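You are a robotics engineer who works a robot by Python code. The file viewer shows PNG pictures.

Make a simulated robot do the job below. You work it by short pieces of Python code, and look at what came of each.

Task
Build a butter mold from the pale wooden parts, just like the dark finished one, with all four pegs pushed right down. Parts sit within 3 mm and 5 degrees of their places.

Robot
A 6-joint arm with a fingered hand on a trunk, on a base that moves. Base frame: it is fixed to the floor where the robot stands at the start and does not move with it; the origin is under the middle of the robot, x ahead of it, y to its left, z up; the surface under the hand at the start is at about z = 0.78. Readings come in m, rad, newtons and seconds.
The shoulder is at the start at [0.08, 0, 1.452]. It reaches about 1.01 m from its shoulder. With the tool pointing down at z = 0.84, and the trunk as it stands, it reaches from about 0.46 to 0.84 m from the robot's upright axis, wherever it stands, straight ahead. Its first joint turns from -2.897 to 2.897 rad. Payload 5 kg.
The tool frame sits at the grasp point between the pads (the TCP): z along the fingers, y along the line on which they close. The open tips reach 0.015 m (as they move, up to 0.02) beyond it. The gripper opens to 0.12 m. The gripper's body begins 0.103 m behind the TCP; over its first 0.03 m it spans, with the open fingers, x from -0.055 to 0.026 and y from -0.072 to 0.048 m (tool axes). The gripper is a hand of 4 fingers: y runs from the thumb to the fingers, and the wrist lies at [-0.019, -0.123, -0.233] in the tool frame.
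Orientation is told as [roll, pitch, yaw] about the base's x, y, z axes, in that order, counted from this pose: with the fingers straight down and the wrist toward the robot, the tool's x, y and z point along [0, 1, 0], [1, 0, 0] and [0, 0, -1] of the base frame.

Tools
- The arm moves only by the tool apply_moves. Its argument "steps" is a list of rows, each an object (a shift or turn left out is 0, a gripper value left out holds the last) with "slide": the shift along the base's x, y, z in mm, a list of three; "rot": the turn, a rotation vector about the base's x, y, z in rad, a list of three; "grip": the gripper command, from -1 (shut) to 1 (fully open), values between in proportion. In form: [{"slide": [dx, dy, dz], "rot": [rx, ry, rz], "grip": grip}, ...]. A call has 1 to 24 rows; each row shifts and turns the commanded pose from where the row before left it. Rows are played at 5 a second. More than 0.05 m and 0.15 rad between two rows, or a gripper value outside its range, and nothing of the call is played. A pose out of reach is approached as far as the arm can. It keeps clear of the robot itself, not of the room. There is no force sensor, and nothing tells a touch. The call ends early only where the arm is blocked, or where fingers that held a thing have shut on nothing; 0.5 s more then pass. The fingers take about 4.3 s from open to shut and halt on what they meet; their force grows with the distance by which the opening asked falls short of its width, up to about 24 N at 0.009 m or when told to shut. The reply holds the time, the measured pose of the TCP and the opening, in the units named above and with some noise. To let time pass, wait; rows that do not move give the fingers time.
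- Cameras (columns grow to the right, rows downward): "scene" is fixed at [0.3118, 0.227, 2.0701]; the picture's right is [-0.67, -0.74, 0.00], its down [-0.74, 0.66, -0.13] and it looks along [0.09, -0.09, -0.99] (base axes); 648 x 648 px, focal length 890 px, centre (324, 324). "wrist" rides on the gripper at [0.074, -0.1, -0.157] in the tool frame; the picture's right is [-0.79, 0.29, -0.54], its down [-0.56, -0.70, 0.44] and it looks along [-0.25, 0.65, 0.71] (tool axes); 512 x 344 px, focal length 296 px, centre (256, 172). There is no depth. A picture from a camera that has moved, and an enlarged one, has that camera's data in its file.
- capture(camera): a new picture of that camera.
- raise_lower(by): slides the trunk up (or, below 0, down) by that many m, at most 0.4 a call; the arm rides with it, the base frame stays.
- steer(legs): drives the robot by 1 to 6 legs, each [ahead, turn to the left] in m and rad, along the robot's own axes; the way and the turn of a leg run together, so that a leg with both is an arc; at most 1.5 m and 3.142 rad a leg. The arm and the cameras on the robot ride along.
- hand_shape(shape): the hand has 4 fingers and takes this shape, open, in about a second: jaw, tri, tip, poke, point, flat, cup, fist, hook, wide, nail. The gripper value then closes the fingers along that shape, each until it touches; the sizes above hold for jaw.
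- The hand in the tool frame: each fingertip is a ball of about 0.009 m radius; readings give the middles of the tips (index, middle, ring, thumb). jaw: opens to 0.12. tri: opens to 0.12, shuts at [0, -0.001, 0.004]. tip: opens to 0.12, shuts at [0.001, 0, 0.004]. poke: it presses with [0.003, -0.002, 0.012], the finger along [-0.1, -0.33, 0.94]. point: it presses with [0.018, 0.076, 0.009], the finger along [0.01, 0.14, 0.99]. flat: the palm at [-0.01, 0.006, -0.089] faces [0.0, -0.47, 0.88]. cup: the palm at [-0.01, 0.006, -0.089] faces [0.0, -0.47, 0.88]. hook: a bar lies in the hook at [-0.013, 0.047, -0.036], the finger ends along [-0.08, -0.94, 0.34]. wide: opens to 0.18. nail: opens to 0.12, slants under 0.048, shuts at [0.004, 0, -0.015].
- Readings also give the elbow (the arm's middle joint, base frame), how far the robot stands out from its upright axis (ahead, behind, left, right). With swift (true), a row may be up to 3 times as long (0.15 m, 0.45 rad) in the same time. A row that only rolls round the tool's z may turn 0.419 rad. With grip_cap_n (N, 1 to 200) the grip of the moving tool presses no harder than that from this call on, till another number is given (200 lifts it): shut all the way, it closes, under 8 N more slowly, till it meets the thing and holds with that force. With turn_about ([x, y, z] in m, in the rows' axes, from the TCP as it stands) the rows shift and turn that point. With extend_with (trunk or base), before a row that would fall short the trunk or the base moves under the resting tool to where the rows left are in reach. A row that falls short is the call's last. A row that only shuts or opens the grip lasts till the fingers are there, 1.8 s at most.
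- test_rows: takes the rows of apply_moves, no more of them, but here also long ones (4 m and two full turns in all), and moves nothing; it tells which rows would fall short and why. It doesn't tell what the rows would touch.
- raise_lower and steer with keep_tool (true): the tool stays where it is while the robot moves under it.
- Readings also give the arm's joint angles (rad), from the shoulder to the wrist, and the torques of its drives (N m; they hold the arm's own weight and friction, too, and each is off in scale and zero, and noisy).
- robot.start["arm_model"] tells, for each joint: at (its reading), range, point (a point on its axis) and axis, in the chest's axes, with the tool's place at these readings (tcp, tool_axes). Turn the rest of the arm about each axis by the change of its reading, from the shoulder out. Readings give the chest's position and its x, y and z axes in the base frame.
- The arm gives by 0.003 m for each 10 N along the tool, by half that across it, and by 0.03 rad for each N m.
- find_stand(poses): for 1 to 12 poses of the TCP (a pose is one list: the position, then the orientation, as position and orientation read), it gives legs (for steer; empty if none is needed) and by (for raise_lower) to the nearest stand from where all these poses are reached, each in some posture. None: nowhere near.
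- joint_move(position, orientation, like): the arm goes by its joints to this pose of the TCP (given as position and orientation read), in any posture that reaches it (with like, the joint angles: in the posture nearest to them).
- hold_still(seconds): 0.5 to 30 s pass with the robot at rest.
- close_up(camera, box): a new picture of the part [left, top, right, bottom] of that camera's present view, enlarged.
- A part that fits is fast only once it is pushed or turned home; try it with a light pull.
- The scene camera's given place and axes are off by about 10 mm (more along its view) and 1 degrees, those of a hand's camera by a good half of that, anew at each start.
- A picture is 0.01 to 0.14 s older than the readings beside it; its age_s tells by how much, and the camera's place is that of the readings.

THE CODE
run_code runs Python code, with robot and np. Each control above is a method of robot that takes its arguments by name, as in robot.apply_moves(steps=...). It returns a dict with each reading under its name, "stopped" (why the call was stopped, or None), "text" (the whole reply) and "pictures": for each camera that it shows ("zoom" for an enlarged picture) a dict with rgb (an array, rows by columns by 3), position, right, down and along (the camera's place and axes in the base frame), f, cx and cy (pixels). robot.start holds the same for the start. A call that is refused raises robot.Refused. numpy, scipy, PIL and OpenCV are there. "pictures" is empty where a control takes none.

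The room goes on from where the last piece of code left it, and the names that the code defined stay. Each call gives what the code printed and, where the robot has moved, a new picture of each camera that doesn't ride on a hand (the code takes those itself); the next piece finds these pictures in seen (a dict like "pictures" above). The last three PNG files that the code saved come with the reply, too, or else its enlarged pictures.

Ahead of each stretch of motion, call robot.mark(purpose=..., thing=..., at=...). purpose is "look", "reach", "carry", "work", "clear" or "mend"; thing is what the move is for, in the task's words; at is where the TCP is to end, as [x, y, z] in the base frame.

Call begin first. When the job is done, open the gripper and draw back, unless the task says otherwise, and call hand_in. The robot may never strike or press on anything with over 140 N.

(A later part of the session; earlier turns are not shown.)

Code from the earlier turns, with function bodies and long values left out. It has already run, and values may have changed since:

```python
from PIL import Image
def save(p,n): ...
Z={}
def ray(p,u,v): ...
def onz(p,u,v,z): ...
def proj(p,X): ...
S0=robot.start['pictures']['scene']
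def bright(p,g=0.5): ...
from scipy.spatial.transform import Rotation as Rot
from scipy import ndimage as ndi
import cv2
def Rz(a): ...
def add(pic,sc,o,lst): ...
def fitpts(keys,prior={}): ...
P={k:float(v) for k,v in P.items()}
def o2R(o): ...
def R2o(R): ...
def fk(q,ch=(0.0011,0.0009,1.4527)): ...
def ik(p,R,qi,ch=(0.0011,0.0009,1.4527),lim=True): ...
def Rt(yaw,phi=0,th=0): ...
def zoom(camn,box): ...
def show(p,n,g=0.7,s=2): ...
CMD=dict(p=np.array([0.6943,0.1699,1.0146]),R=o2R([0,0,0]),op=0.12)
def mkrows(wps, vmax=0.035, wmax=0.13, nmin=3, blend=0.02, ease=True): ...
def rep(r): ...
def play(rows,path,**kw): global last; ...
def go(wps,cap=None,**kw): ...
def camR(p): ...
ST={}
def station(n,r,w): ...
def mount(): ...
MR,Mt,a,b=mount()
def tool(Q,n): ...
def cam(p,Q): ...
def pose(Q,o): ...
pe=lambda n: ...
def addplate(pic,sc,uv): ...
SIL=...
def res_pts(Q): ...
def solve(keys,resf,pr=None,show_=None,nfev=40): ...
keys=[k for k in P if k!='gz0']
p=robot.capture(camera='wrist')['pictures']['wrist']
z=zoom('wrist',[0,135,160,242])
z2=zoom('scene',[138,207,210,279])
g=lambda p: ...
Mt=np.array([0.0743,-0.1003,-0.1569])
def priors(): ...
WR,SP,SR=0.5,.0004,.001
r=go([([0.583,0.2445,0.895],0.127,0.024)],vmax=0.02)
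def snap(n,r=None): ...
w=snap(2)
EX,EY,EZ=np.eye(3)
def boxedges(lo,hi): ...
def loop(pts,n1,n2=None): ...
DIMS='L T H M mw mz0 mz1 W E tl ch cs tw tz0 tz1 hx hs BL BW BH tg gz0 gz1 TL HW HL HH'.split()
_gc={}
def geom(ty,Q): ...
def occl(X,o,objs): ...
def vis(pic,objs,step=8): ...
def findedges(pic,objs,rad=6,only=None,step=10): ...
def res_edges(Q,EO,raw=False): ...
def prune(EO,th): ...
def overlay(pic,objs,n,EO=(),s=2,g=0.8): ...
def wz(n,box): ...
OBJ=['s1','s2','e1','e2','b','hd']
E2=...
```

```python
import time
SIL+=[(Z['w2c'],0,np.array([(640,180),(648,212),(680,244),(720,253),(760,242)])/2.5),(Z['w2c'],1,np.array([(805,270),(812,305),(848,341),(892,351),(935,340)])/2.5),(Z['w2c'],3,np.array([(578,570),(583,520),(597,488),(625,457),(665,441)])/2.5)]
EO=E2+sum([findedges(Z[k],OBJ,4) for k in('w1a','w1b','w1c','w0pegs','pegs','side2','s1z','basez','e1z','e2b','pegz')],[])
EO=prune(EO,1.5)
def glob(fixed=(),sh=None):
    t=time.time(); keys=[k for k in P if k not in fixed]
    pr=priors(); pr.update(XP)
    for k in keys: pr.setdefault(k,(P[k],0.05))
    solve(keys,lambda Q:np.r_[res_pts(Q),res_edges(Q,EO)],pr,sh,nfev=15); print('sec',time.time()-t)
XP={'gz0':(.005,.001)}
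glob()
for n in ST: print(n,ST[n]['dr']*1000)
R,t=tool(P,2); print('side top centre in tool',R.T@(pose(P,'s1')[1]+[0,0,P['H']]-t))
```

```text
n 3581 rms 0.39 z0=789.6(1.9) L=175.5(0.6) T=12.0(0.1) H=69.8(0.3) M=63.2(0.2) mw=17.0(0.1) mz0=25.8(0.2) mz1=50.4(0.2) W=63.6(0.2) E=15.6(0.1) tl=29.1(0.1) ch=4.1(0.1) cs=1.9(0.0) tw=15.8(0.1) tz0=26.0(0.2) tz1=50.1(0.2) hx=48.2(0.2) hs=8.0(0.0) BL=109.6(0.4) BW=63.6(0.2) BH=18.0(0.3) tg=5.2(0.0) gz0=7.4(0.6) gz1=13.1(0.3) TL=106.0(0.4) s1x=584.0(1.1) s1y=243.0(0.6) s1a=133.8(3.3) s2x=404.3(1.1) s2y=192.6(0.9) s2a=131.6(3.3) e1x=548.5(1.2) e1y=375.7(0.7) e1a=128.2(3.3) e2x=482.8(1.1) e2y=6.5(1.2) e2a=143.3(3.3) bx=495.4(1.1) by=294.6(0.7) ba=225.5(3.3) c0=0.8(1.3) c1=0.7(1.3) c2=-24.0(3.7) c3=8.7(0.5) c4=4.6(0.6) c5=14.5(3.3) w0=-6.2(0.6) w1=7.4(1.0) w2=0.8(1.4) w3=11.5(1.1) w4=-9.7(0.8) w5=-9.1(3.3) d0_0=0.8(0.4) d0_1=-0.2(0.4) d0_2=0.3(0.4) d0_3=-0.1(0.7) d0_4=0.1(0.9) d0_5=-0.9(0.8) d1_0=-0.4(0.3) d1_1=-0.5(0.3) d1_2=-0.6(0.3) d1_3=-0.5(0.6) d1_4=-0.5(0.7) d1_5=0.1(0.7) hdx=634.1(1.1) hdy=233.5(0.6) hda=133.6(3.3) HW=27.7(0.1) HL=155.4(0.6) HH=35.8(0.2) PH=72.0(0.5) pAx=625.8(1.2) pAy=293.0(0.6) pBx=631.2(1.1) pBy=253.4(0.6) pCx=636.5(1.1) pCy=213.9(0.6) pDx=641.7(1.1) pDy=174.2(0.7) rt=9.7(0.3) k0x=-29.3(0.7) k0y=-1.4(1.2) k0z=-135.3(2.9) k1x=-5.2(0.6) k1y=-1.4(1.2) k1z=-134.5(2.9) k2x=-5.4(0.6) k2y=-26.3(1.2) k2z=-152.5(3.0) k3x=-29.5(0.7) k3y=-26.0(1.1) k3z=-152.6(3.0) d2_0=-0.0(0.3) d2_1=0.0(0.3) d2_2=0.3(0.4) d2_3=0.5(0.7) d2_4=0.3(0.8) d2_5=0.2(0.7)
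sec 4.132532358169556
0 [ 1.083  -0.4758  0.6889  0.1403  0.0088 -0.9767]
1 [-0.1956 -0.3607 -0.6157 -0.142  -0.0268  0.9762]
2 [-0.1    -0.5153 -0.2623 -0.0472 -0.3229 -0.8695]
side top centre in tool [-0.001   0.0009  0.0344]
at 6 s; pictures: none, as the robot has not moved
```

```python
def screws(pic,n):
    g=cv2.cvtColor(pic['rgb'],cv2.COLOR_RGB2GRAY).astype('float32'); R,t=tool(P,n); c=cam(pic,P)
    K=np.array([[P[f'k{i}{a}'] for a in 'xyz'] for i in range(4)]); uv=proj(c,K@R.T+t)
    ref=Z['plate2']; gr=cv2.cvtColor(ref['rgb'],cv2.COLOR_RGB2GRAY).astype('float32'); ur=np.array([(487.5,287),(300,494),(480,643),(671,431)])/1.5
    Hm=cv2.getPerspectiveTransform((ur-.5).astype('float32'),(uv-.5).astype('float32')); gw=cv2.warpPerspective(gr,Hm,(648,648),flags=cv2.INTER_CUBIC)
    ms=[];h=14;S=70
    for u in uv.astype(int): ms.append(cv2.matchTemplate(g[u[1]-h-S:u[1]+h+S+1,u[0]-h-S:u[0]+h+S+1],gw[u[1]-h:u[1]+h+1,u[0]-h:u[0]+h+1],cv2.TM_CCOEFF_NORMED))
    y0,x0=np.unravel_index(np.argmax(sum(ndi.maximum_filter(m,7) for m in ms)[8:-8,8:-8]),(2*S-15,2*S-15)); y0+=8;x0+=8; out=[];sc=[]
    for u,m in zip(uv,ms):
        y,x=np.unravel_index(np.argmax(m[y0-7:y0+8,x0-7:x0+8]),(15,15)); y+=y0-7;x+=x0-7
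        sp=lambda a,b,c:0.5*(a-c)/(a-2*b+c)
        out.append(u+[x-S+sp(*m[y,x-1:x+2]),y-S+sp(*m[y-1:y+2,x])] if m[y,x]>.55 else None); sc.append(round(float(m[y,x]),2))
    print('screws',sc,'shift px',x0-S,y0-S); return out
WB=[[0,0,200,134],[0,100,200,234],[0,210,200,344],[130,180,330,314],[150,50,350,184]]
def look(n,objs,boxes=WB,only=None,rads=(14,4),loose=5):
    w=snap(n); addplate(Z[f'plate{n}'],1,screws(Z[f'plate{n}'],n))
    ps=[wz(n,b) for b in boxes]; ST[n]['pics']=ps; E=[]
    if objs:
        for rad in rads:
            E=sum([findedges(p,objs,rad,only) for p in ps],[])
            solve([f'd{n}_{i}' for i in range(6)],lambda Q:res_edges(Q,E),{k:(m,s*loose) for k,(m,s) in priors().items()})
    return prune(E,1.5)
def intool(n,X): R,t=tool(P,n); return (np.array(X)-t)@R
r=go([([0.5836,0.2440,0.8444],0.131,None)],vmax=0.018)
E=look(3,OBJ); EO+=E
print(last['fingertips'],intool(3,pose(P,'s1')[1]+[0,0,P['H']]))
overlay(ST[3]['w'],OBJ,'a.png')
```

```text
t 7.2 stopped None pos [0.5835, 0.2445, 0.8417] ori [0.0, 0.0, 0.126] open 0.0234 | cmd [0.5836 0.244  0.8444] [0.    0.    0.131]
tool by camera [0.5818 0.2435 0.8432] [-0.0019  0.002   0.1274]
screws [0.97, 0.95, 0.95, 0.92] shift px -5 -9
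n 500 rms 2.26 d3_0=1.1(0.0) d3_1=0.1(0.0) d3_2=0.8(0.1) d3_3=4.1(0.6) d3_4=-1.5(0.6) d3_5=1.3(0.4)
n 521 rms 0.78 d3_0=1.1(0.0) d3_1=0.1(0.0) d3_2=0.8(0.1) d3_3=4.1(0.6) d3_4=-1.6(0.6) d3_5=1.2(0.4)
[[0.0108, 0.0205, 0.0049], [-0.0113, 0.0216, 0.0047], [-0.033, -0.0084, -0.0647], [-0.0003, -0.022, 0.0043]] [-0.0007  0.0011 -0.0155]
at 7 s; pictures: scene, a.png
```

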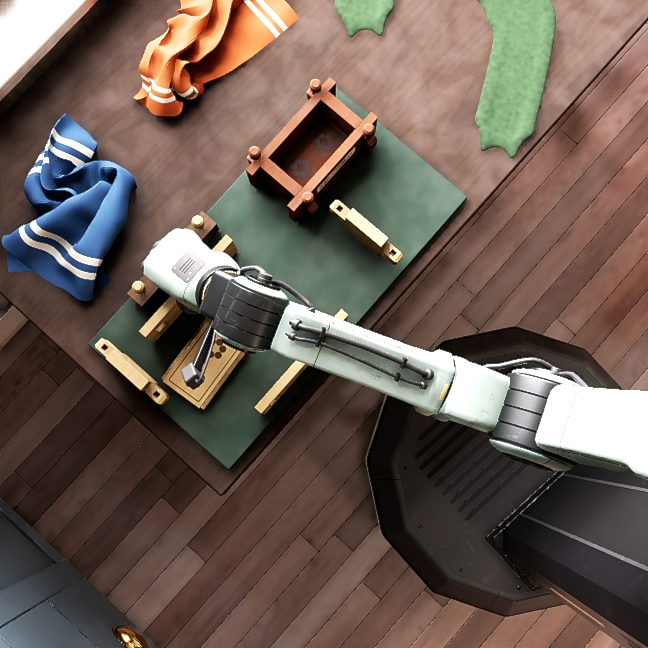

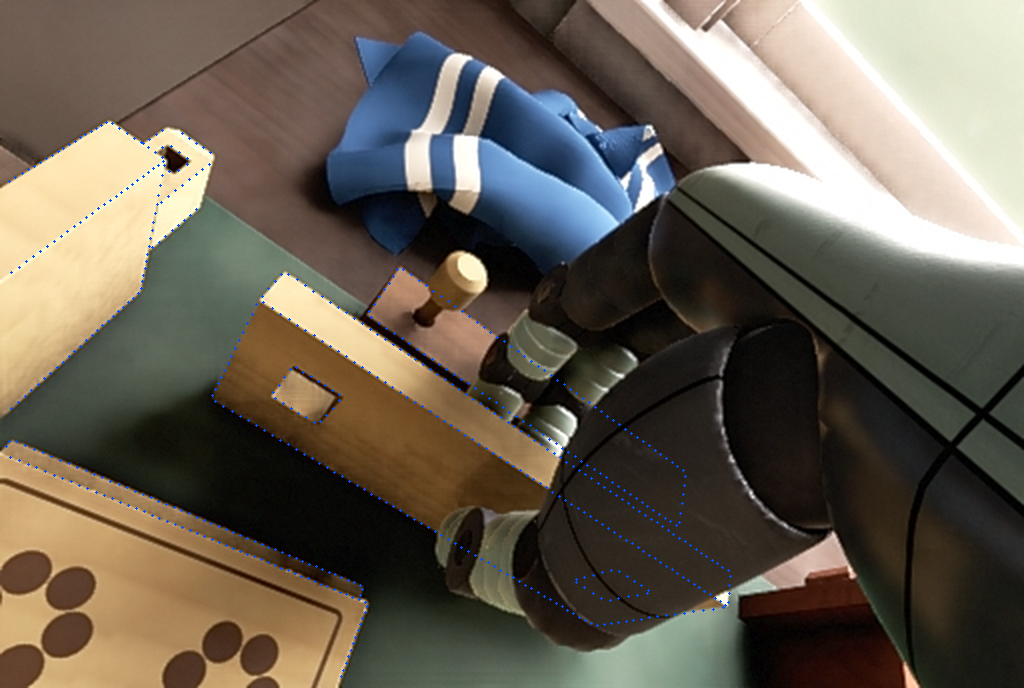

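```python
SP,SR=.0005,.0016
def grip(op,cap=None,extra=0):
    rows=[dict(grip=float(np.clip(op/0.06-1,-1,1)))]+[dict(slide=[0,0,0])]*extra
    return play(rows,[(CMD['p'],CMD['R'],op)]*len(rows),**({} if cap is None else dict(grip_cap_n=cap)))
def sz(X,half=54):
    u=proj(cam(S0,P),X); return zoom('scene',[u[0]-half,u[1]-half,u[0]+half,u[1]+half])
def setpose(o,R,t,six=True):
    a=np.arctan2(R[1,0]-R[0,1],R[0,0]+R[1,1]); rv=Rot.from_matrix(Rz(-a)@R).as_rotvec()
    P.update({o+'x':float(t[0]),o+'y':float(t[1]),o+'a':float(a)})
    if six: P.update({o+'z':float(t[2]-P['z0']),o+'rx':float(rv[0]),o+'ry':float(rv[1])})
def okeys(o): return [o+k for k in('x','y','a','z','rx','ry') if o+k in P]
def fitobj(obs,pics,objs,rads=(20,8,4),n=None):
    keys=sum([okeys(o) for o in obs],[]); pr={k:(P[k],.005 if k[-1] in 'xyz' and k[-2]!='r' else .05) for k in keys}
    if n is not None:
        keys=keys+[f'd{n}_{i}' for i in range(6)]; pr.update(priors())
    for rad in rads:
        E=sum([findedges(p,objs,rad,obs if n is None else None) for p in pics],[])
        solve(keys,lambda Q:res_edges(Q,E),pr,None if rad==rads[-1] else False)
    return prune(E,1.5)
def rel(n,o):
    R,t=tool(P,n);Ro,to=pose(P,o); return R.T@Ro,R.T@(to-t)
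def fromrel(n,rl):
    R,t=tool(P,n); return R@rl[0],R@rl[1]+t
r=grip(0,cap=10,extra=1); print(r['fingertips'])
E=look(4,OBJ,only=['e1','b','hd']); EO+=E
setpose('s1g',*pose(P,'s1'))
R,t=pose(P,'s1'); sp=[sz(t+R@[0,s*.07,.05]) for s in(1,-1)]
O2=['s1g']+OBJ[1:]
E=fitobj(['s1g'],ST[4]['pics']+sp,O2); EO+=E
print(pose(P,'s1')[1],P['s1a'],rel(4,'s1g'))
overlay(ST[4]['w'],O2,'a.png')
```

```text
t 8.9 stopped None pos [0.5835, 0.2445, 0.8419] ori [0.0, -0.001, 0.126] open 0.0071 | cmd [0.5836 0.244  0.8444] [0.    0.    0.131]
[[0.0111, 0.011, 0.0047], [-0.0123, 0.0121, 0.0051], [-0.0331, -0.009, -0.0726], [0.0001, -0.015, 0.0026]]
tool by camera [0.5818 0.2434 0.8434] [-0.0017  0.0011  0.1273]
screws [0.97, 0.93, 0.97, 0.91] shift px -3 -7
n 360 rms 2.51 d4_0=0.9(0.1) d4_1=-0.0(0.0) d4_2=-0.1(0.1) d4_3=6.3(0.7) d4_4=-3.0(1.0) d4_5=1.3(0.4)
n 363 rms 0.81 d4_0=0.9(0.1) d4_1=-0.0(0.0) d4_2=-0.0(0.1) d4_3=6.0(0.6) d4_4=-3.1(1.0) d4_5=1.4(0.4)
n 109 rms 3.38 s1gx=584.8(0.1) s1gy=242.7(0.1) s1ga=142.1(1.1) s1gz=-6.8(0.2) s1grx=-1.2(3.6) s1gry=-3.7(1.6)
[0.584  0.243  0.7896] 0.1337833419580212 (array([[ 0.0134,  0.9999,  0.005 ],
       [ 0.9999, -0.0134, -0.001 ],
       [-0.0009,  0.005 , -1.    ]]), array([-0.0012,  0.0019,  0.0605]))
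at 9 s; pictures: scene, a.png
```

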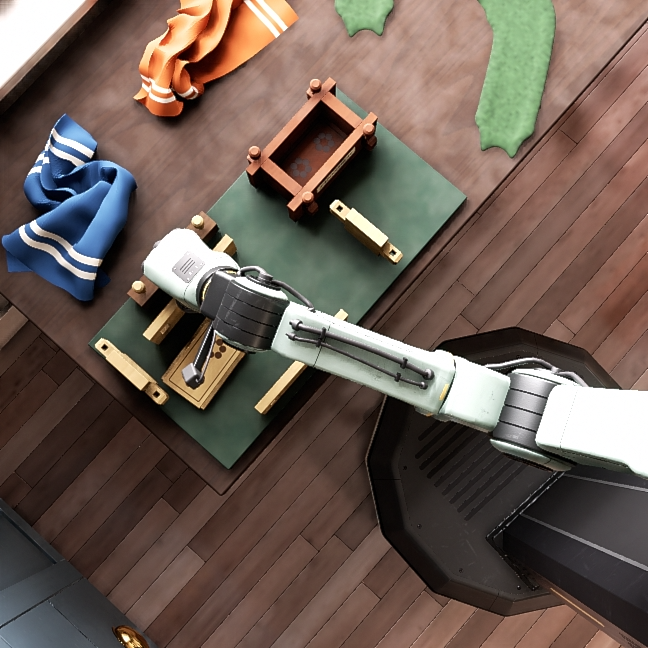

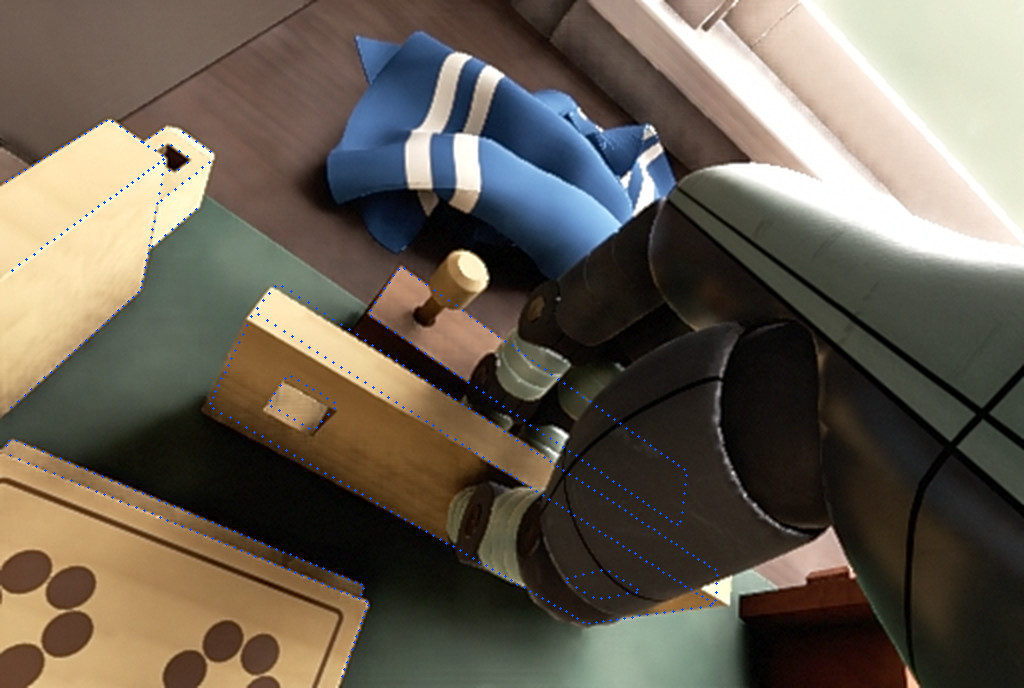

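```python
EO=[e for e in EO if e[1]!='s1g']
def vis3(pic,ob,objs,ds=0.003):
    c=cam(pic,P);R,t=pose(P,ob);Xs=[];Ds=[]
    for A,B,n1,n2 in geom(ob[0],P)[0]:
        v=c['position']-(R@A+t)
        if max(v@R@n1,v@R@n2)<=0: continue
        n=max(1,int(np.linalg.norm(B-A)/ds)); X=A+np.outer((np.arange(n)+.5)/n,B-A); X=X[~occl(X@R.T+t,c['position'],objs)]
        Xs.append(X);Ds.append(np.tile((B-A)/np.linalg.norm(B-A),(len(X),1)))
    X=np.vstack(Xs);D=np.vstack(Ds); d=proj(c,(X+1e-3*D)@R.T+t)-proj(c,X@R.T+t); d/=np.linalg.norm(d,axis=1)[:,None]
    return c,X,np.c_[-d[:,1],d[:,0]]
def coarse(ob,pics,objs,sd=None,N=700,it=9):
    keys=okeys(ob); sd=np.array(sd or [.003,.003,.04,.0015,.015,.03])[:len(keys)]; mu=np.array([P[k] for k in keys]); C=np.diag(sd**2); rng=np.random.default_rng(0); mu0=mu.copy()
    V=[vis3(p,ob,objs) for p in pics]; G={}
    for k in range(it):
        mm=[.0009,.0009,.0009,.0006,.0006,.0004,.0004,.0003,.0003][min(k,8)]
        if mm not in G:
            G[mm]=[]
            for p,(c,X,n) in zip(pics,V):
                sg=max(.7,mm*p['f']/np.linalg.norm(c['position']-pose(P,ob)[1])); a=p['rgb'].astype('float32')
                hsv=cv2.cvtColor(a/255,cv2.COLOR_RGB2HSV); m=((hsv[...,0]>23)&(hsv[...,0]<64)&(hsv[...,1]>.08)&(hsv[...,2]>.2)).astype('float32')
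                f=cv2.GaussianBlur(m*(.5+hsv[...,2]),(0,0),sg); gy,gx=np.gradient(f); G[mm].append((gx*sg,gy*sg))
        xs=rng.multivariate_normal(mu,C,N*(3 if k==0 else 1)); sc=np.zeros(len(xs))
        PS=[pose({**dict(zip(keys,x)),'z0':P['z0']},ob) for x in xs]; Rs=np.array([a for a,b in PS]); ts=np.array([b for a,b in PS])
        for (c,X,n),(gx,gy) in zip(V,G[mm]):
            uv=proj(c,np.einsum('sij,nj->sni',Rs,X)+ts[:,None])-.5; co=[uv[...,1],uv[...,0]]
            sc+=np.minimum(np.abs(ndi.map_coordinates(gx,co,order=1)*n[:,0]+ndi.map_coordinates(gy,co,order=1)*n[:,1]),.35).sum(1)
        sc-=0.15*(((xs-mu0)/sd)**2).sum(1)
        el=xs[np.argsort(-sc)[:30]]; mu=el[:10].mean(0); C=np.cov(el.T)*1.2+np.diag((sd*.02)**2)
    P.update(zip(keys,map(float,mu)))
setpose('s1g',*pose(P,'s1')); coarse('s1g',[ST[4]['w']]+sp,O2)
E=fitobj(['s1g'],ST[4]['pics']+sp,O2,(6,4)); EO+=E
print(rel(4,'s1g'))
overlay(ST[4]['w'],O2,'a.png')
glob(sh=lambda k:k in('z0','L','H','s1x','s1y','s1a') or k[0] in 'cwd' or k.startswith('s1g'))
```

```text
n 304 rms 0.80 s1gx=581.9(0.0) s1gy=242.6(0.1) s1ga=177.2(0.4) s1gz=-0.5(0.1) s1grx=4.0(1.1) s1gry=-15.4(0.7)
(array([[ 0.0485,  0.9988, -0.0009],
       [ 0.9987, -0.0485, -0.0125],
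       [-0.0125, -0.0003, -0.9999]]), array([-0.0009, -0.0011,  0.0542]))
n 4745 rms 0.41 z0=787.5(1.8) L=176.5(0.7) H=70.5(0.3) ch=4.2(0.1) cs=1.9(0.0) s1x=584.5(1.1) s1y=243.0(0.6) s1a=133.7(3.6) c0=0.5(1.3) c1=-0.5(1.4) c2=-18.7(3.9) c3=9.6(0.5) c4=5.2(0.5) c5=14.6(3.6) w0=-6.5(0.7) w1=7.5(1.0) w2=0.7(1.4) w3=11.7(1.0) w4=-8.2(0.9) w5=-9.7(3.6) d0_0=1.4(0.6) d0_1=-0.4(0.4) d0_2=0.3(0.4) d0_3=-1.1(1.0) d0_4=0.1(1.3) d0_5=-1.7(1.1) d1_0=-0.4(0.3) d1_1=-0.3(0.3) d1_2=-0.9(0.3) d1_3=-1.2(0.8) d1_4=-0.1(0.8) d1_5=-0.2(0.8) d2_0=-0.1(0.3) d2_1=0.3(0.3) d2_2=-0.3(0.3) d2_3=-0.2(0.8) d2_4=0.9(0.8) d2_5=-0.1(0.8) d3_0=0.9(0.3) d3_1=0.4(0.3) d3_2=0.1(0.4) d3_3=2.0(0.9) d3_4=-1.3(0.9) d3_5=0.0(0.8) d4_0=0.7(0.3) d4_1=0.4(0.3) d4_2=-0.7(0.4) d4_3=2.3(0.9) d4_4=-1.4(0.9) d4_5=-0.4(0.8) s1gx=582.2(1.1) s1gy=242.6(0.6) s1ga=176.8(3.6) s1gz=-0.2(0.1) s1grx=3.5(1.1) s1gry=-15.6(0.8)
sec 8.309699058532715
at 9 s; pictures: a.png
```

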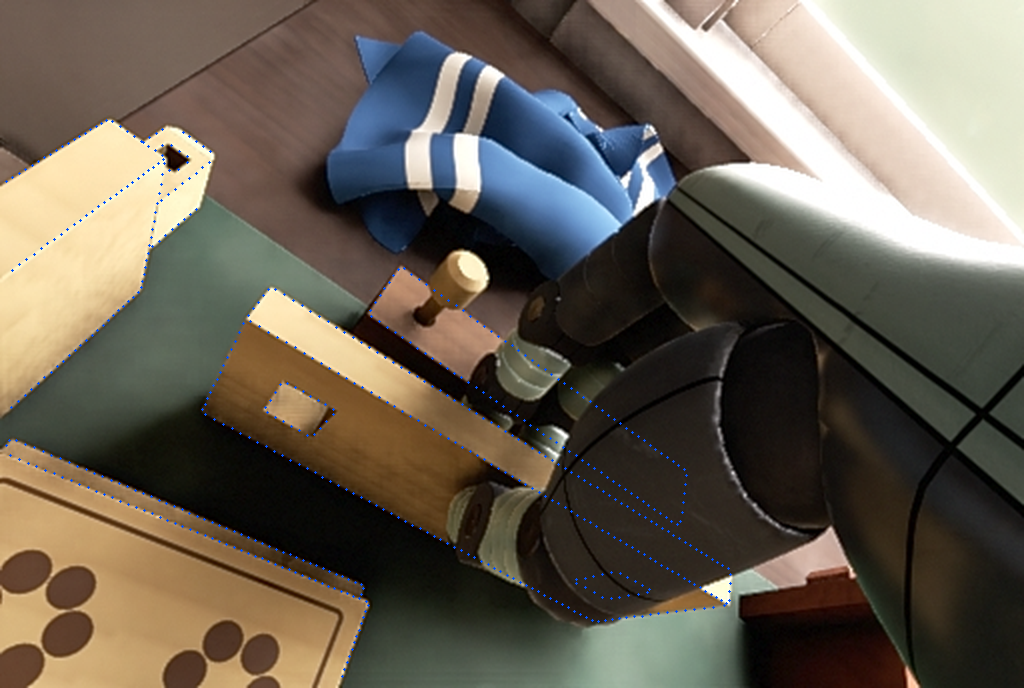

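```python
def toolfor(rl,x,y,a,dz=0):
    R=Rz(a)@rl[0].T; return np.array([x,y,P['z0']+dz])-R@rl[1],R
RL=rel(4,'s1g')
p,R=toolfor(RL,0.535,0.10,0.134+np.pi/2+0.03,0.012)
robot.mark(purpose='carry',thing='far long side of the mold (first quarter turn)',at=[float(v) for v in p-[0,0,.012]])
c=CMD['p']
r=go([(c+[-0.006,0,0.05],None,None),(c+[-0.025,-0.025,0.09],0.25,None),(p+[0,0.01,0.07],o2R([0,0,1.6]),None),(p,R,None)],vmax=0.025)
print(r['fingertips'])
w=snap(5); setpose('s1h',*fromrel(5,RL)); O2=['s1h']+OBJ[1:]
overlay(w,O2,'a.png')
```

```text
t 13.4 stopped None pos [0.5324, 0.1026, 0.8536] ori [0.002, 0.011, 1.685] open 0.0068 | cmd [0.5334 0.1011 0.8549] [-0.0039  0.0149  1.6849]
[[0.0113, 0.011, 0.0051], [-0.0125, 0.0115, 0.0049], [-0.0327, -0.0057, -0.0783], [0.0001, -0.015, 0.0026]]
tool by camera [0.532  0.1014 0.8546] [-0.0008  0.0141  1.6864]
at 13 s; pictures: scene, a.png
```

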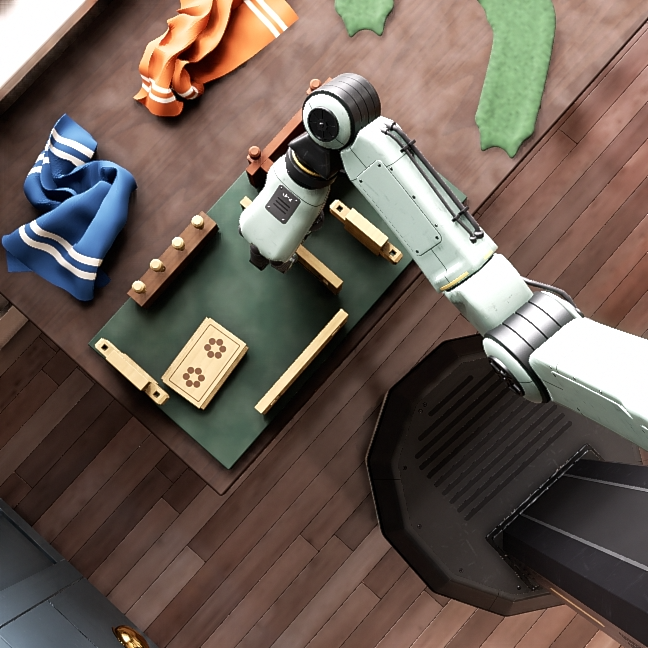

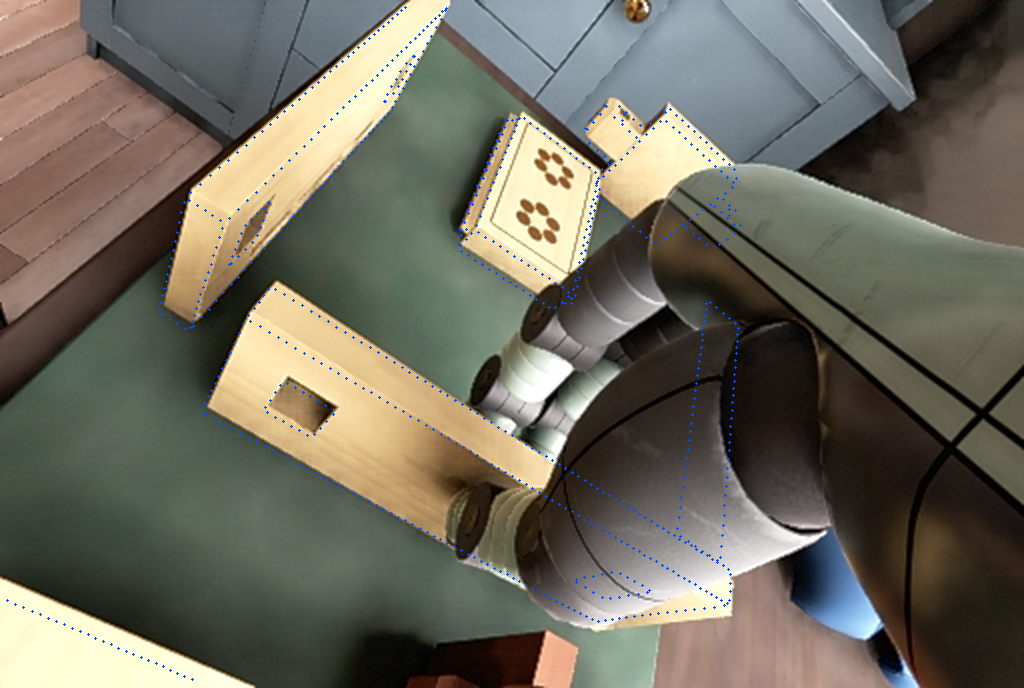

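```python
def fitst(n,objs,only,pics,rads,loose=10):
    for rad in rads:
        E=sum([findedges(p,objs,rad,only,step=6) for p in pics],[])
        solve([f'd{n}_{i}' for i in range(6)],lambda Q:res_edges(Q,E),{k:(m,s*loose) for k,(m,s) in priors().items()},None if rad==rads[-1] else False)
    return prune(E,1.5)
on=['s2','b','e1','e2']
fitst(5,O2,on,[w],(9,5,3))
ST[5]['pics']=[wz(5,b) for b in [[70,0,270,134],[0,90,200,224],[0,210,200,344],[130,180,330,314],[210,40,380,154]]]
E=fitst(5,O2,on,ST[5]['pics'],(8,4,3)); EO+=E
addplate(Z['plate5'],1,screws(Z['plate5'],5))
SH=lambda k:k in DIMS or k in('z0',) or k[0] in 'cw' or k[:-1] in OBJ
glob(sh=lambda k:SH(k) or k[0]=='d')
setpose('s1h',*fromrel(5,RL))
R,t=pose(P,'s1h'); sp=[sz(t+R@[0,s*.07,.05]) for s in(1,-1)]
coarse('s1h',[w]+sp,O2); E=fitobj(['s1h'],ST[5]['pics']+sp,O2,(6,4)); EO+=E
print(rel(5,'s1h'))
overlay(w,O2,'a.png'); show(sp[0],'b.png',1,1.5); show(ST[5]['pics'][0],'c.png',2,2)
```

```text
n 171 rms 1.08 d5_0=0.5(0.2) d5_1=-2.9(0.1) d5_2=-2.1(0.7) d5_3=1.9(2.4) d5_4=3.3(2.6) d5_5=-3.1(1.1)
n 818 rms 0.52 d5_0=0.5(0.0) d5_1=-2.9(0.0) d5_2=-0.8(0.1) d5_3=-1.2(0.5) d5_4=-2.5(0.6) d5_5=-1.4(0.2)
screws [0.48, 0.5, 0.4, 0.34] shift px -3 -2
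n 5567 rms 0.42 z0=790.7(0.9) L=175.7(0.4) T=11.9(0.0) H=69.9(0.2) M=63.2(0.2) mw=17.0(0.1) mz0=25.7(0.1) mz1=50.3(0.2) W=63.7(0.2) E=15.5(0.0) tl=29.2(0.1) ch=4.2(0.1) cs=1.9(0.0) tw=15.8(0.0) tz0=25.9(0.1) tz1=50.0(0.1) hx=48.2(0.1) hs=8.0(0.0) BL=109.8(0.3) BW=63.7(0.2) BH=17.6(0.1) tg=5.2(0.0) gz0=7.2(0.2) gz1=13.0(0.1) TL=106.2(0.3) s1x=582.9(0.5) s1y=243.8(0.3) s1a=133.9(3.1) s2x=403.0(0.7) s2y=193.3(0.7) s2a=132.0(3.1) e1x=547.3(0.9) e1y=376.7(0.5) e1a=128.6(3.1) e2x=481.7(0.6) e2y=7.1(0.7) e2a=143.5(3.2) bx=494.3(0.7) by=295.5(0.5) ba=225.8(3.1) c0=-0.6(1.0) c1=-0.0(1.1) c2=-21.7(3.2) c3=9.9(0.4) c4=4.5(0.4) c5=14.8(3.1) w0=-5.8(0.4) w1=6.4(0.7) w2=-1.0(1.0) w3=11.7(0.9) w4=-8.4(0.9) w5=-9.7(3.2) d0_0=0.9(0.4) d0_1=-0.2(0.4) d0_2=0.1(0.5) d0_3=-0.4(0.9) d0_4=0.0(1.3) d0_5=-1.6(1.1) d1_0=-0.4(0.2) d1_1=-0.3(0.2) d1_2=-1.0(0.3) d1_3=-0.8(0.8) d1_4=-0.6(0.8) d1_5=-0.1(0.7) hdx=633.0(0.5) hdy=234.3(0.3) hda=133.4(3.1) HW=27.7(0.1) HL=155.6(0.4) HH=35.7(0.2) d2_0=-0.0(0.2) d2_1=0.3(0.3) d2_2=-0.2(0.3) d2_3=0.3(0.8) d2_4=0.3(0.8) d2_5=0.1(0.8) d3_0=1.0(0.2) d3_1=0.5(0.3) d3_2=0.4(0.3) d3_3=2.5(0.9) d3_4=-1.8(0.9) d3_5=0.3(0.8) d4_0=0.8(0.2) d4_1=0.4(0.3) d4_2=-0.4(0.3) d4_3=2.8(0.9) d4_4=-1.9(0.9) d4_5=-0.3(0.7) d5_0=0.1(0.4) d5_1=0.3(0.5) d5_2=-0.6(0.3) d5_3=-1.1(1.0) d5_4=-2.1(1.1) d5_5=-1.4(0.8)
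sec 9.736122608184814
n 334 rms 0.64 s1hx=533.4(0.0) s1hy=98.8(0.0) s1ha=1695.4(0.4) s1hz=10.5(0.1) s1hrx=-10.9(0.9) s1hry=3.0(0.6)
(array([[ 0.0104,  0.9999,  0.0082],
       [ 0.9999, -0.0103, -0.0125],
       [-0.0124,  0.0083, -0.9999]]), array([-0.0009, -0.0023,  0.0528]))
at 13 s; pictures: a.png, b.png, c.png
```

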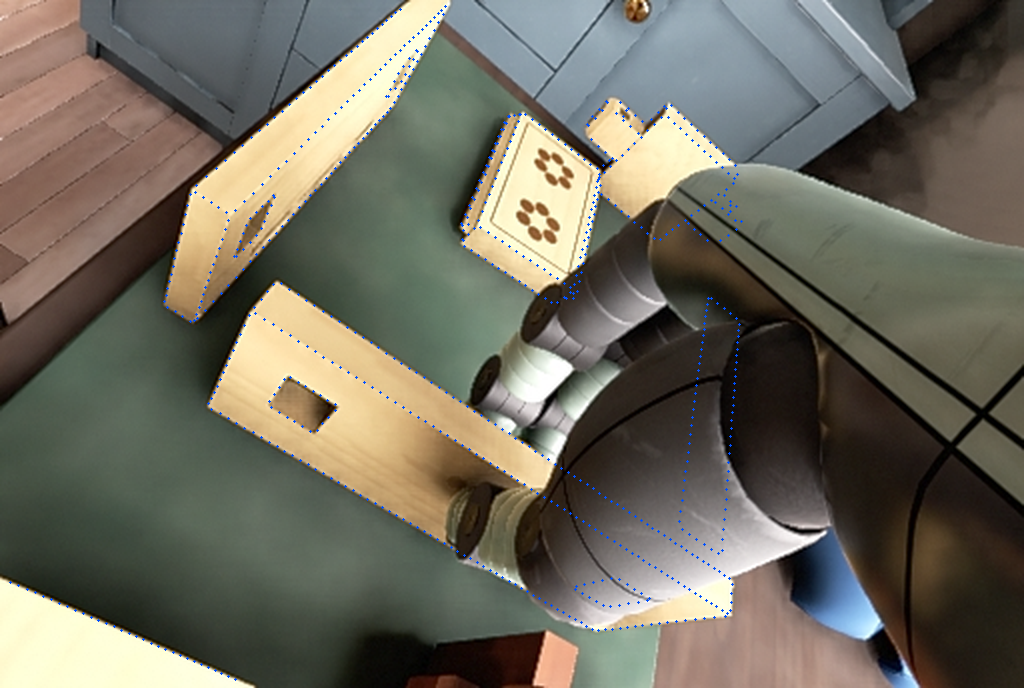

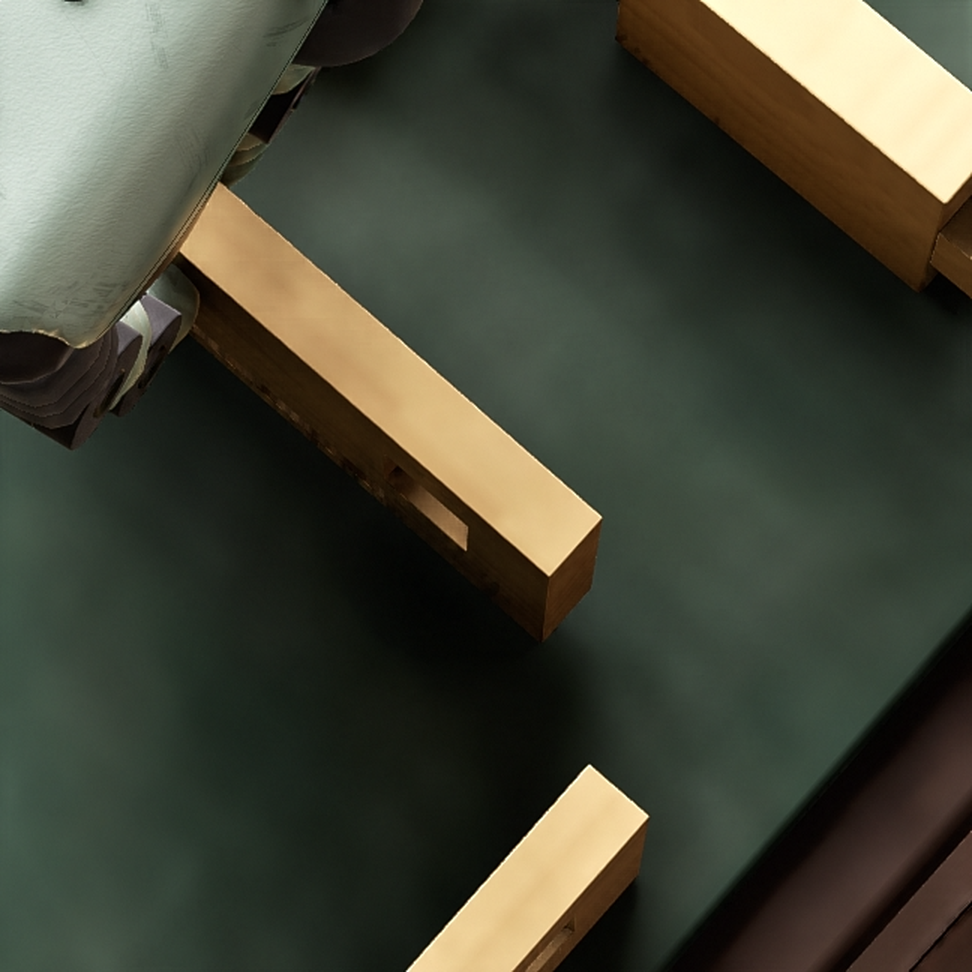

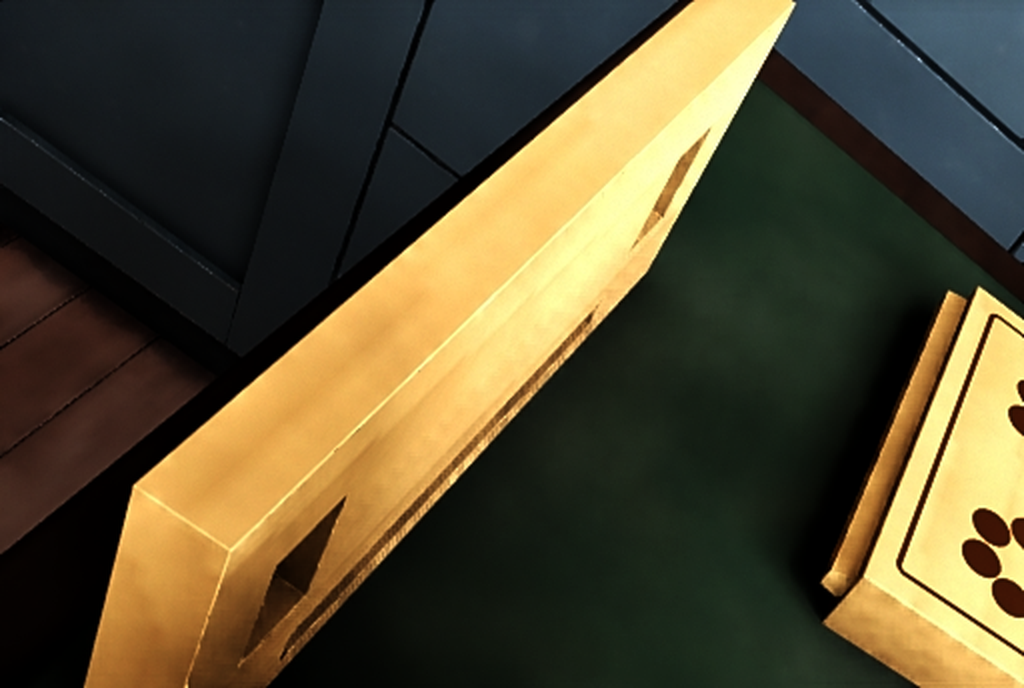

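```python
def delta(o,x=None,y=None,a=None,dz=0):
    Ro,to=pose(P,o); x=to[0] if x is None else x; y=to[1] if y is None else y; a=P[o+'a'] if a is None else a
    dR=Rz(a)@Ro.T; return dR@(CMD['p']-to)+np.array([x,y,P['z0']+dz]),dR@CMD['R']
p,R=delta('s1h',dz=-0.0005)
r=go([(p,R,None)],vmax=0.006)
def held(n,o,rl,others,only=None,offs=((0,.07,.05),(0,-.07,.05)),boxes=WB,keep=True,sd=None,half=54):
    global EO
    w=snap(n); 
    if rl is not None: setpose(o,*fromrel(n,rl))
    objs=[o]+others; ps=[wz(n,b) for b in boxes]; ST[n]['pics']=ps
    try: addplate(Z[f'plate{n}'],1,screws(Z[f'plate{n}'],n))
    except Exception as e: print('no screws',e)
    fitst(n,objs,only or others,[w],(5,3),2); fitst(n,objs,only or others,ps,(5,3),2)
    R,t=pose(P,o); sp=[sz(t+R@np.array(f),half) for f in offs]; ST[n]['sp']=sp
    coarse(o,[w]+sp,objs,sd); E=fitobj([o],ps+sp,objs,(6,4,3),n)
    if keep: EO+=E
    print('rel',rel(n,o)[0][[0,2,2],[0,0,1]],rel(n,o)[1],'tool-cmd',tool(P,n)[1]-CMD['p'])
    return objs
O2=held(6,'s1i',rel(5,'s1h'),OBJ[1:],on)
robot.mark(purpose='clear',thing='far long side of the mold',at=[float(v) for v in CMD['p']+[0,0,.05]])
r=grip(0.024); print(r['fingertips'])
setpose('s1m',*pose(P,'s1i'),six=False)
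O2=held(7,'s1m',None,OBJ[1:],on)
overlay(ST[7]['w'],O2,'a.png'); show(ST[7]['sp'][0],'b.png',.45,1.5); show(Z['plate7'],'c.png',1,1.5)
```

```text
t 14.6 stopped None pos [0.5332, 0.1002, 0.8439] ori [0.004, 0.008, 1.684] open 0.0066 | cmd [0.534  0.101  0.8439] [0.007  0.0119 1.685 ]
tool by camera [0.5328 0.1015 0.844 ] [0.0046 0.0063 1.6847]
screws [0.46, 0.49, 0.46, 0.35] shift px -1 1
n 168 rms 0.43 d6_0=0.0(0.1) d6_1=0.2(0.1) d6_2=-0.4(0.4) d6_3=-4.0(1.6) d6_4=1.1(2.0) d6_5=0.5(1.0)
n 584 rms 0.53 d6_0=-0.1(0.0) d6_1=0.2(0.0) d6_2=-0.7(0.2) d6_3=-2.1(0.6) d6_4=-0.5(0.7) d6_5=-0.3(0.3)
n 832 rms 0.62 s1ix=533.4(0.1) s1iy=98.9(0.0) s1ia=1696.6(0.4) s1iz=-0.1(0.1) s1irx=0.7(1.2) s1iry=-0.9(0.8) d6_0=-0.1(0.0) d6_1=0.2(0.0) d6_2=-0.8(0.1) d6_3=-2.0(0.5) d6_4=-0.6(0.6) d6_5=-0.7(0.3)
rel [ 0.0127 -0.0092  0.0037] [-0.0006 -0.0024  0.0527] tool-cmd [-0.0014  0.0007 -0.0006]
t 16.1 stopped None pos [0.5331, 0.1003, 0.8438] ori [0.004, 0.008, 1.684] open 0.0211 | cmd [0.534  0.101  0.8439] [0.007  0.0119 1.685 ]
[[0.0109, 0.0203, 0.0049], [-0.0119, 0.0204, 0.0052], [-0.0331, -0.0079, -0.066], [-0.0003, -0.0223, 0.0042]]
tool by camera [0.5327 0.1017 0.8439] [0.0044 0.0066 1.6846]
screws [0.47, 0.5, 0.44, 0.35] shift px -1 0
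n 163 rms 0.50 d7_0=-0.1(0.1) d7_1=0.1(0.1) d7_2=-1.1(0.4) d7_3=-1.6(1.7) d7_4=1.3(1.9) d7_5=-0.6(1.1)
n 584 rms 0.49 d7_0=-0.0(0.0) d7_1=0.1(0.0) d7_2=-0.9(0.1) d7_3=-1.4(0.5) d7_4=-0.3(0.7) d7_5=-0.5(0.3)
n 818 rms 0.67 s1mx=533.5(0.0) s1my=98.8(0.0) s1ma=1696.5(0.5) d7_0=-0.1(0.0) d7_1=0.1(0.0) d7_2=-0.8(0.1) d7_3=-1.9(0.3) d7_4=-1.1(0.5) d7_5=-0.6(0.2)
rel [ 0.0126 -0.0086  0.0036] [-0.0007 -0.0026  0.0525] tool-cmd [-0.0014  0.0008 -0.0007]
at 16 s; pictures: scene, a.png, b.png, c.png
```

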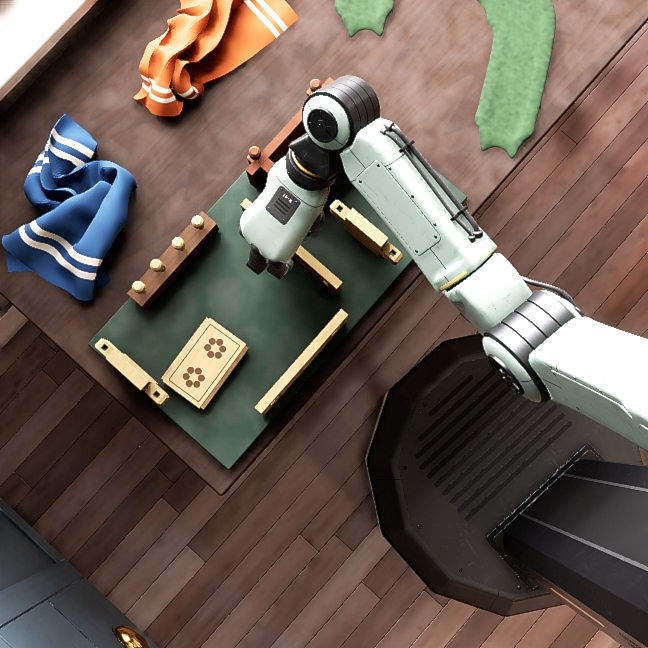

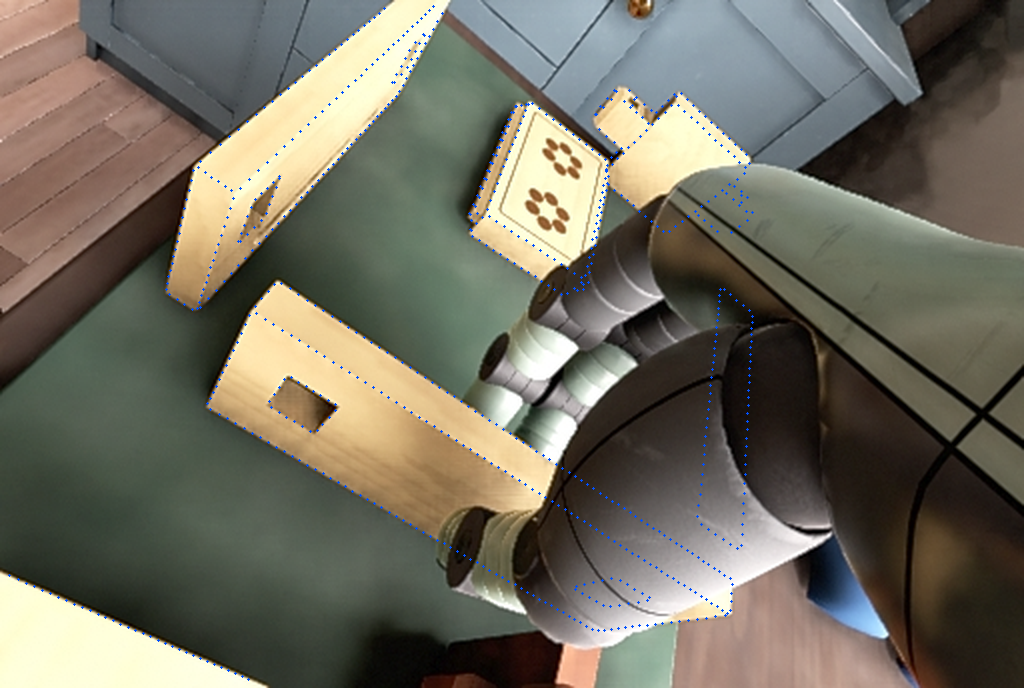

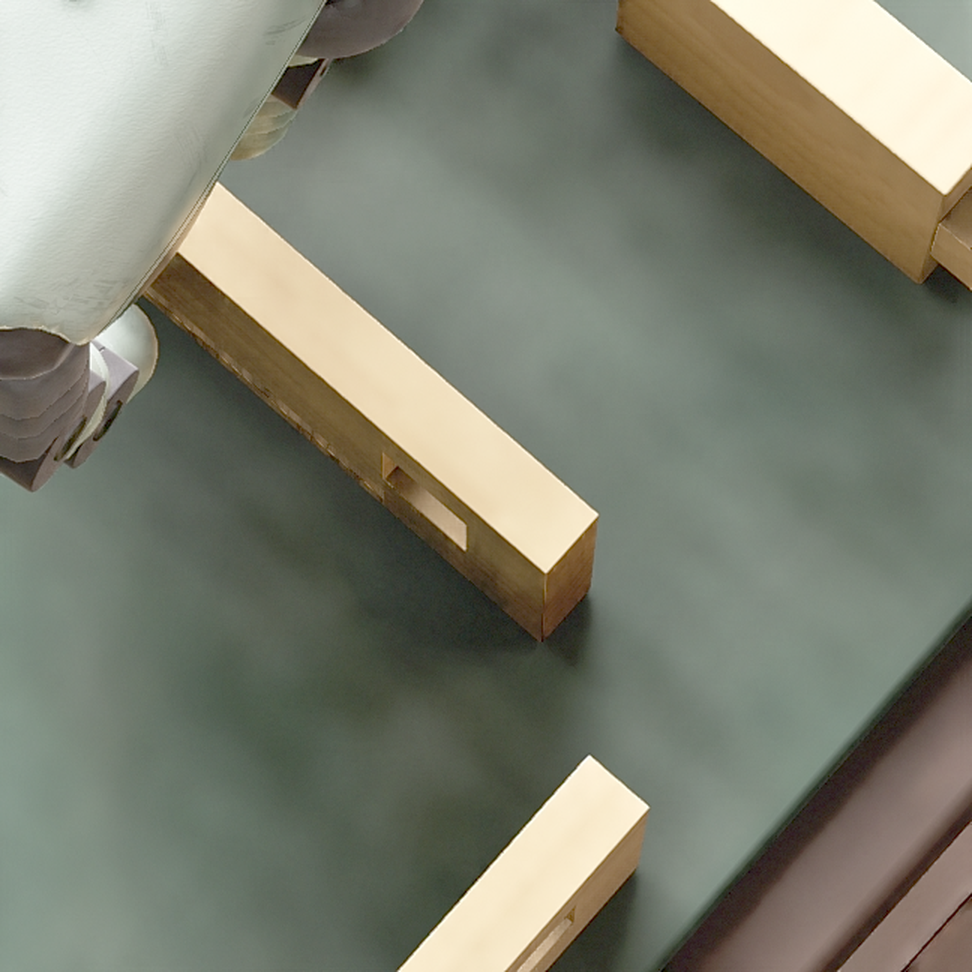

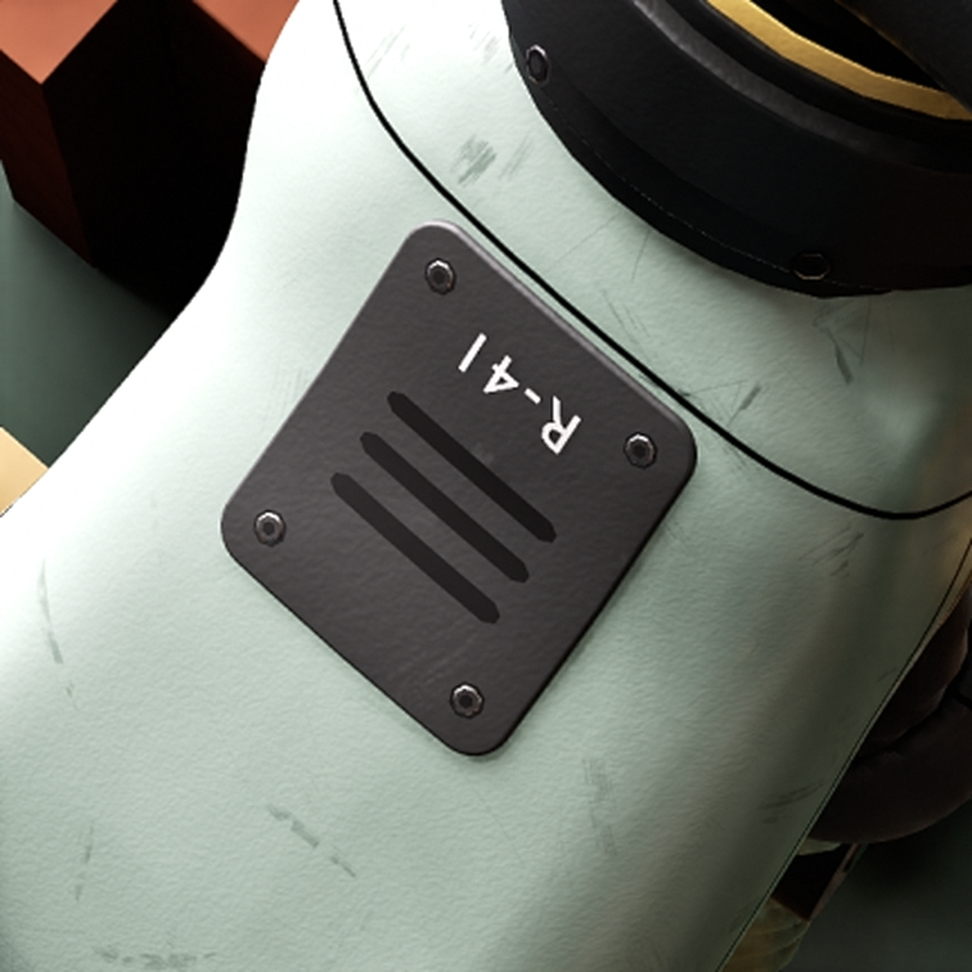

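```python
U7=np.array([(268,528),(466,700),(641,451),(440,277)])/1.5
REFS=[(Z['plate2'],np.array([(487.5,287),(300,494),(480,643),(671,431)])/1.5),(Z['plate7'],U7)]
def screws(pic,n):
    g=cv2.cvtColor(pic['rgb'],cv2.COLOR_RGB2GRAY).astype('float32'); R,t=tool(P,n); c=cam(pic,P)
    K=np.array([[P[f'k{i}{a}'] for a in 'xyz'] for i in range(4)]); uv=proj(c,K@R.T+t); best=None
    for ref,ur in REFS:
        gr=cv2.cvtColor(ref['rgb'],cv2.COLOR_RGB2GRAY).astype('float32')
        Hm=cv2.getPerspectiveTransform((ur-.5).astype('float32'),(uv-.5).astype('float32')); gw=cv2.warpPerspective(gr,Hm,(648,648),flags=cv2.INTER_CUBIC)
        ms=[];h=14;S=70
        for u in uv.astype(int): ms.append(cv2.matchTemplate(g[u[1]-h-S:u[1]+h+S+1,u[0]-h-S:u[0]+h+S+1],gw[u[1]-h:u[1]+h+1,u[0]-h:u[0]+h+1],cv2.TM_CCOEFF_NORMED))
        y0,x0=np.unravel_index(np.argmax(sum(ndi.maximum_filter(m,7) for m in ms)[8:-8,8:-8]),(2*S-15,2*S-15)); y0+=8;x0+=8; out=[];sc=[]
        for u,m in zip(uv,ms):
            y,x=np.unravel_index(np.argmax(m[y0-7:y0+8,x0-7:x0+8]),(15,15)); y+=y0-7;x+=x0-7
            sp=lambda a,b,c:0.5*(a-c)/(a-2*b+c)
            out.append(u+[x-S+sp(*m[y,x-1:x+2]),y-S+sp(*m[y-1:y+2,x])] if m[y,x]>.6 else None); sc.append(round(float(m[y,x]),2))
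        if best is None or sum(sc)>sum(best[0]): best=(sc,out)
    print('screws',best[0]); return best[1]
addplate(Z['plate7'],1,U7)
for n in (5,6): addplate(Z[f'plate{n}'],1,screws(Z[f'plate{n}'],n))
OBJ=['s1m','s2','e1','e2','b','hd']
glob(sh=lambda k:k in('z0','L','M','BL','E') or k[0] in 'cw' or k[:-1] in OBJ)
def graspp(o,yaw,off,depth=0.0175):
    R=o2R([0,0,yaw]); return pose(P,o)[1]+[0,0,P['H']-depth]+R[:,1]*0.0015-np.array(off),R
p,R=graspp('e2',P['e2a']+np.pi/2-0.015,[-.0012,.0003,-.0008])
c=CMD['p']
go([(c+[0,0,.04],None,0.028)],vmax=0.02)
robot.mark(purpose='reach',thing='right end piece of the mold',at=[float(v) for v in p])
r=go([((c+p)/2+[0,0,.06],None,None),(p+[0,0,.05],R,None),(p,R,None)],vmax=0.022,blend=0.015)
w=snap(8); overlay(w,OBJ,'a.png')
```

```text
screws [0.98, 0.94, 0.95, 0.93]
screws [0.94, 0.88, 0.94, 0.95]
n 7556 rms 0.45 z0=790.3(0.8) L=175.7(0.4) M=63.2(0.1) E=15.6(0.0) ch=4.1(0.1) cs=1.9(0.0) BL=109.8(0.2) s2x=403.5(0.6) s2y=193.1(0.6) s2a=131.8(3.0) e1x=547.8(0.8) e1y=376.4(0.5) e1a=128.4(3.0) e2x=482.1(0.5) e2y=6.9(0.6) e2a=143.4(3.0) bx=494.7(0.7) by=295.3(0.5) ba=225.6(3.0) c0=-0.5(0.9) c1=0.8(1.0) c2=-22.4(2.8) c3=9.0(0.3) c4=4.2(0.3) c5=14.7(3.0) w0=-6.0(0.4) w1=6.8(0.6) w2=-0.3(0.9) w3=11.8(0.8) w4=-8.9(0.7) w5=-9.5(3.0) hdx=633.5(0.4) hdy=234.1(0.3) hda=133.6(3.0) s1mx=533.9(0.3) s1my=98.6(0.4) s1ma=1696.6(3.0)
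sec 14.14795470237732
t 17.6 stopped None pos [0.5336, 0.1001, 0.8832] ori [0.009, 0.016, 1.685] open 0.0273 | cmd [0.534  0.101  0.8839] [0.007  0.0119 1.685 ]
t 19.2 stopped None pos [0.4934, 0.0267, 0.8952] ori [0.0, 0.003, 1.69] open 0.0274 | cmd [0.4832 0.0081 0.8435] [0.     0.     1.6992]
tool by camera [0.4937 0.0265 0.8944] [-0.0022  0.0062  1.6905]
at 19 s; pictures: scene, a.png
```

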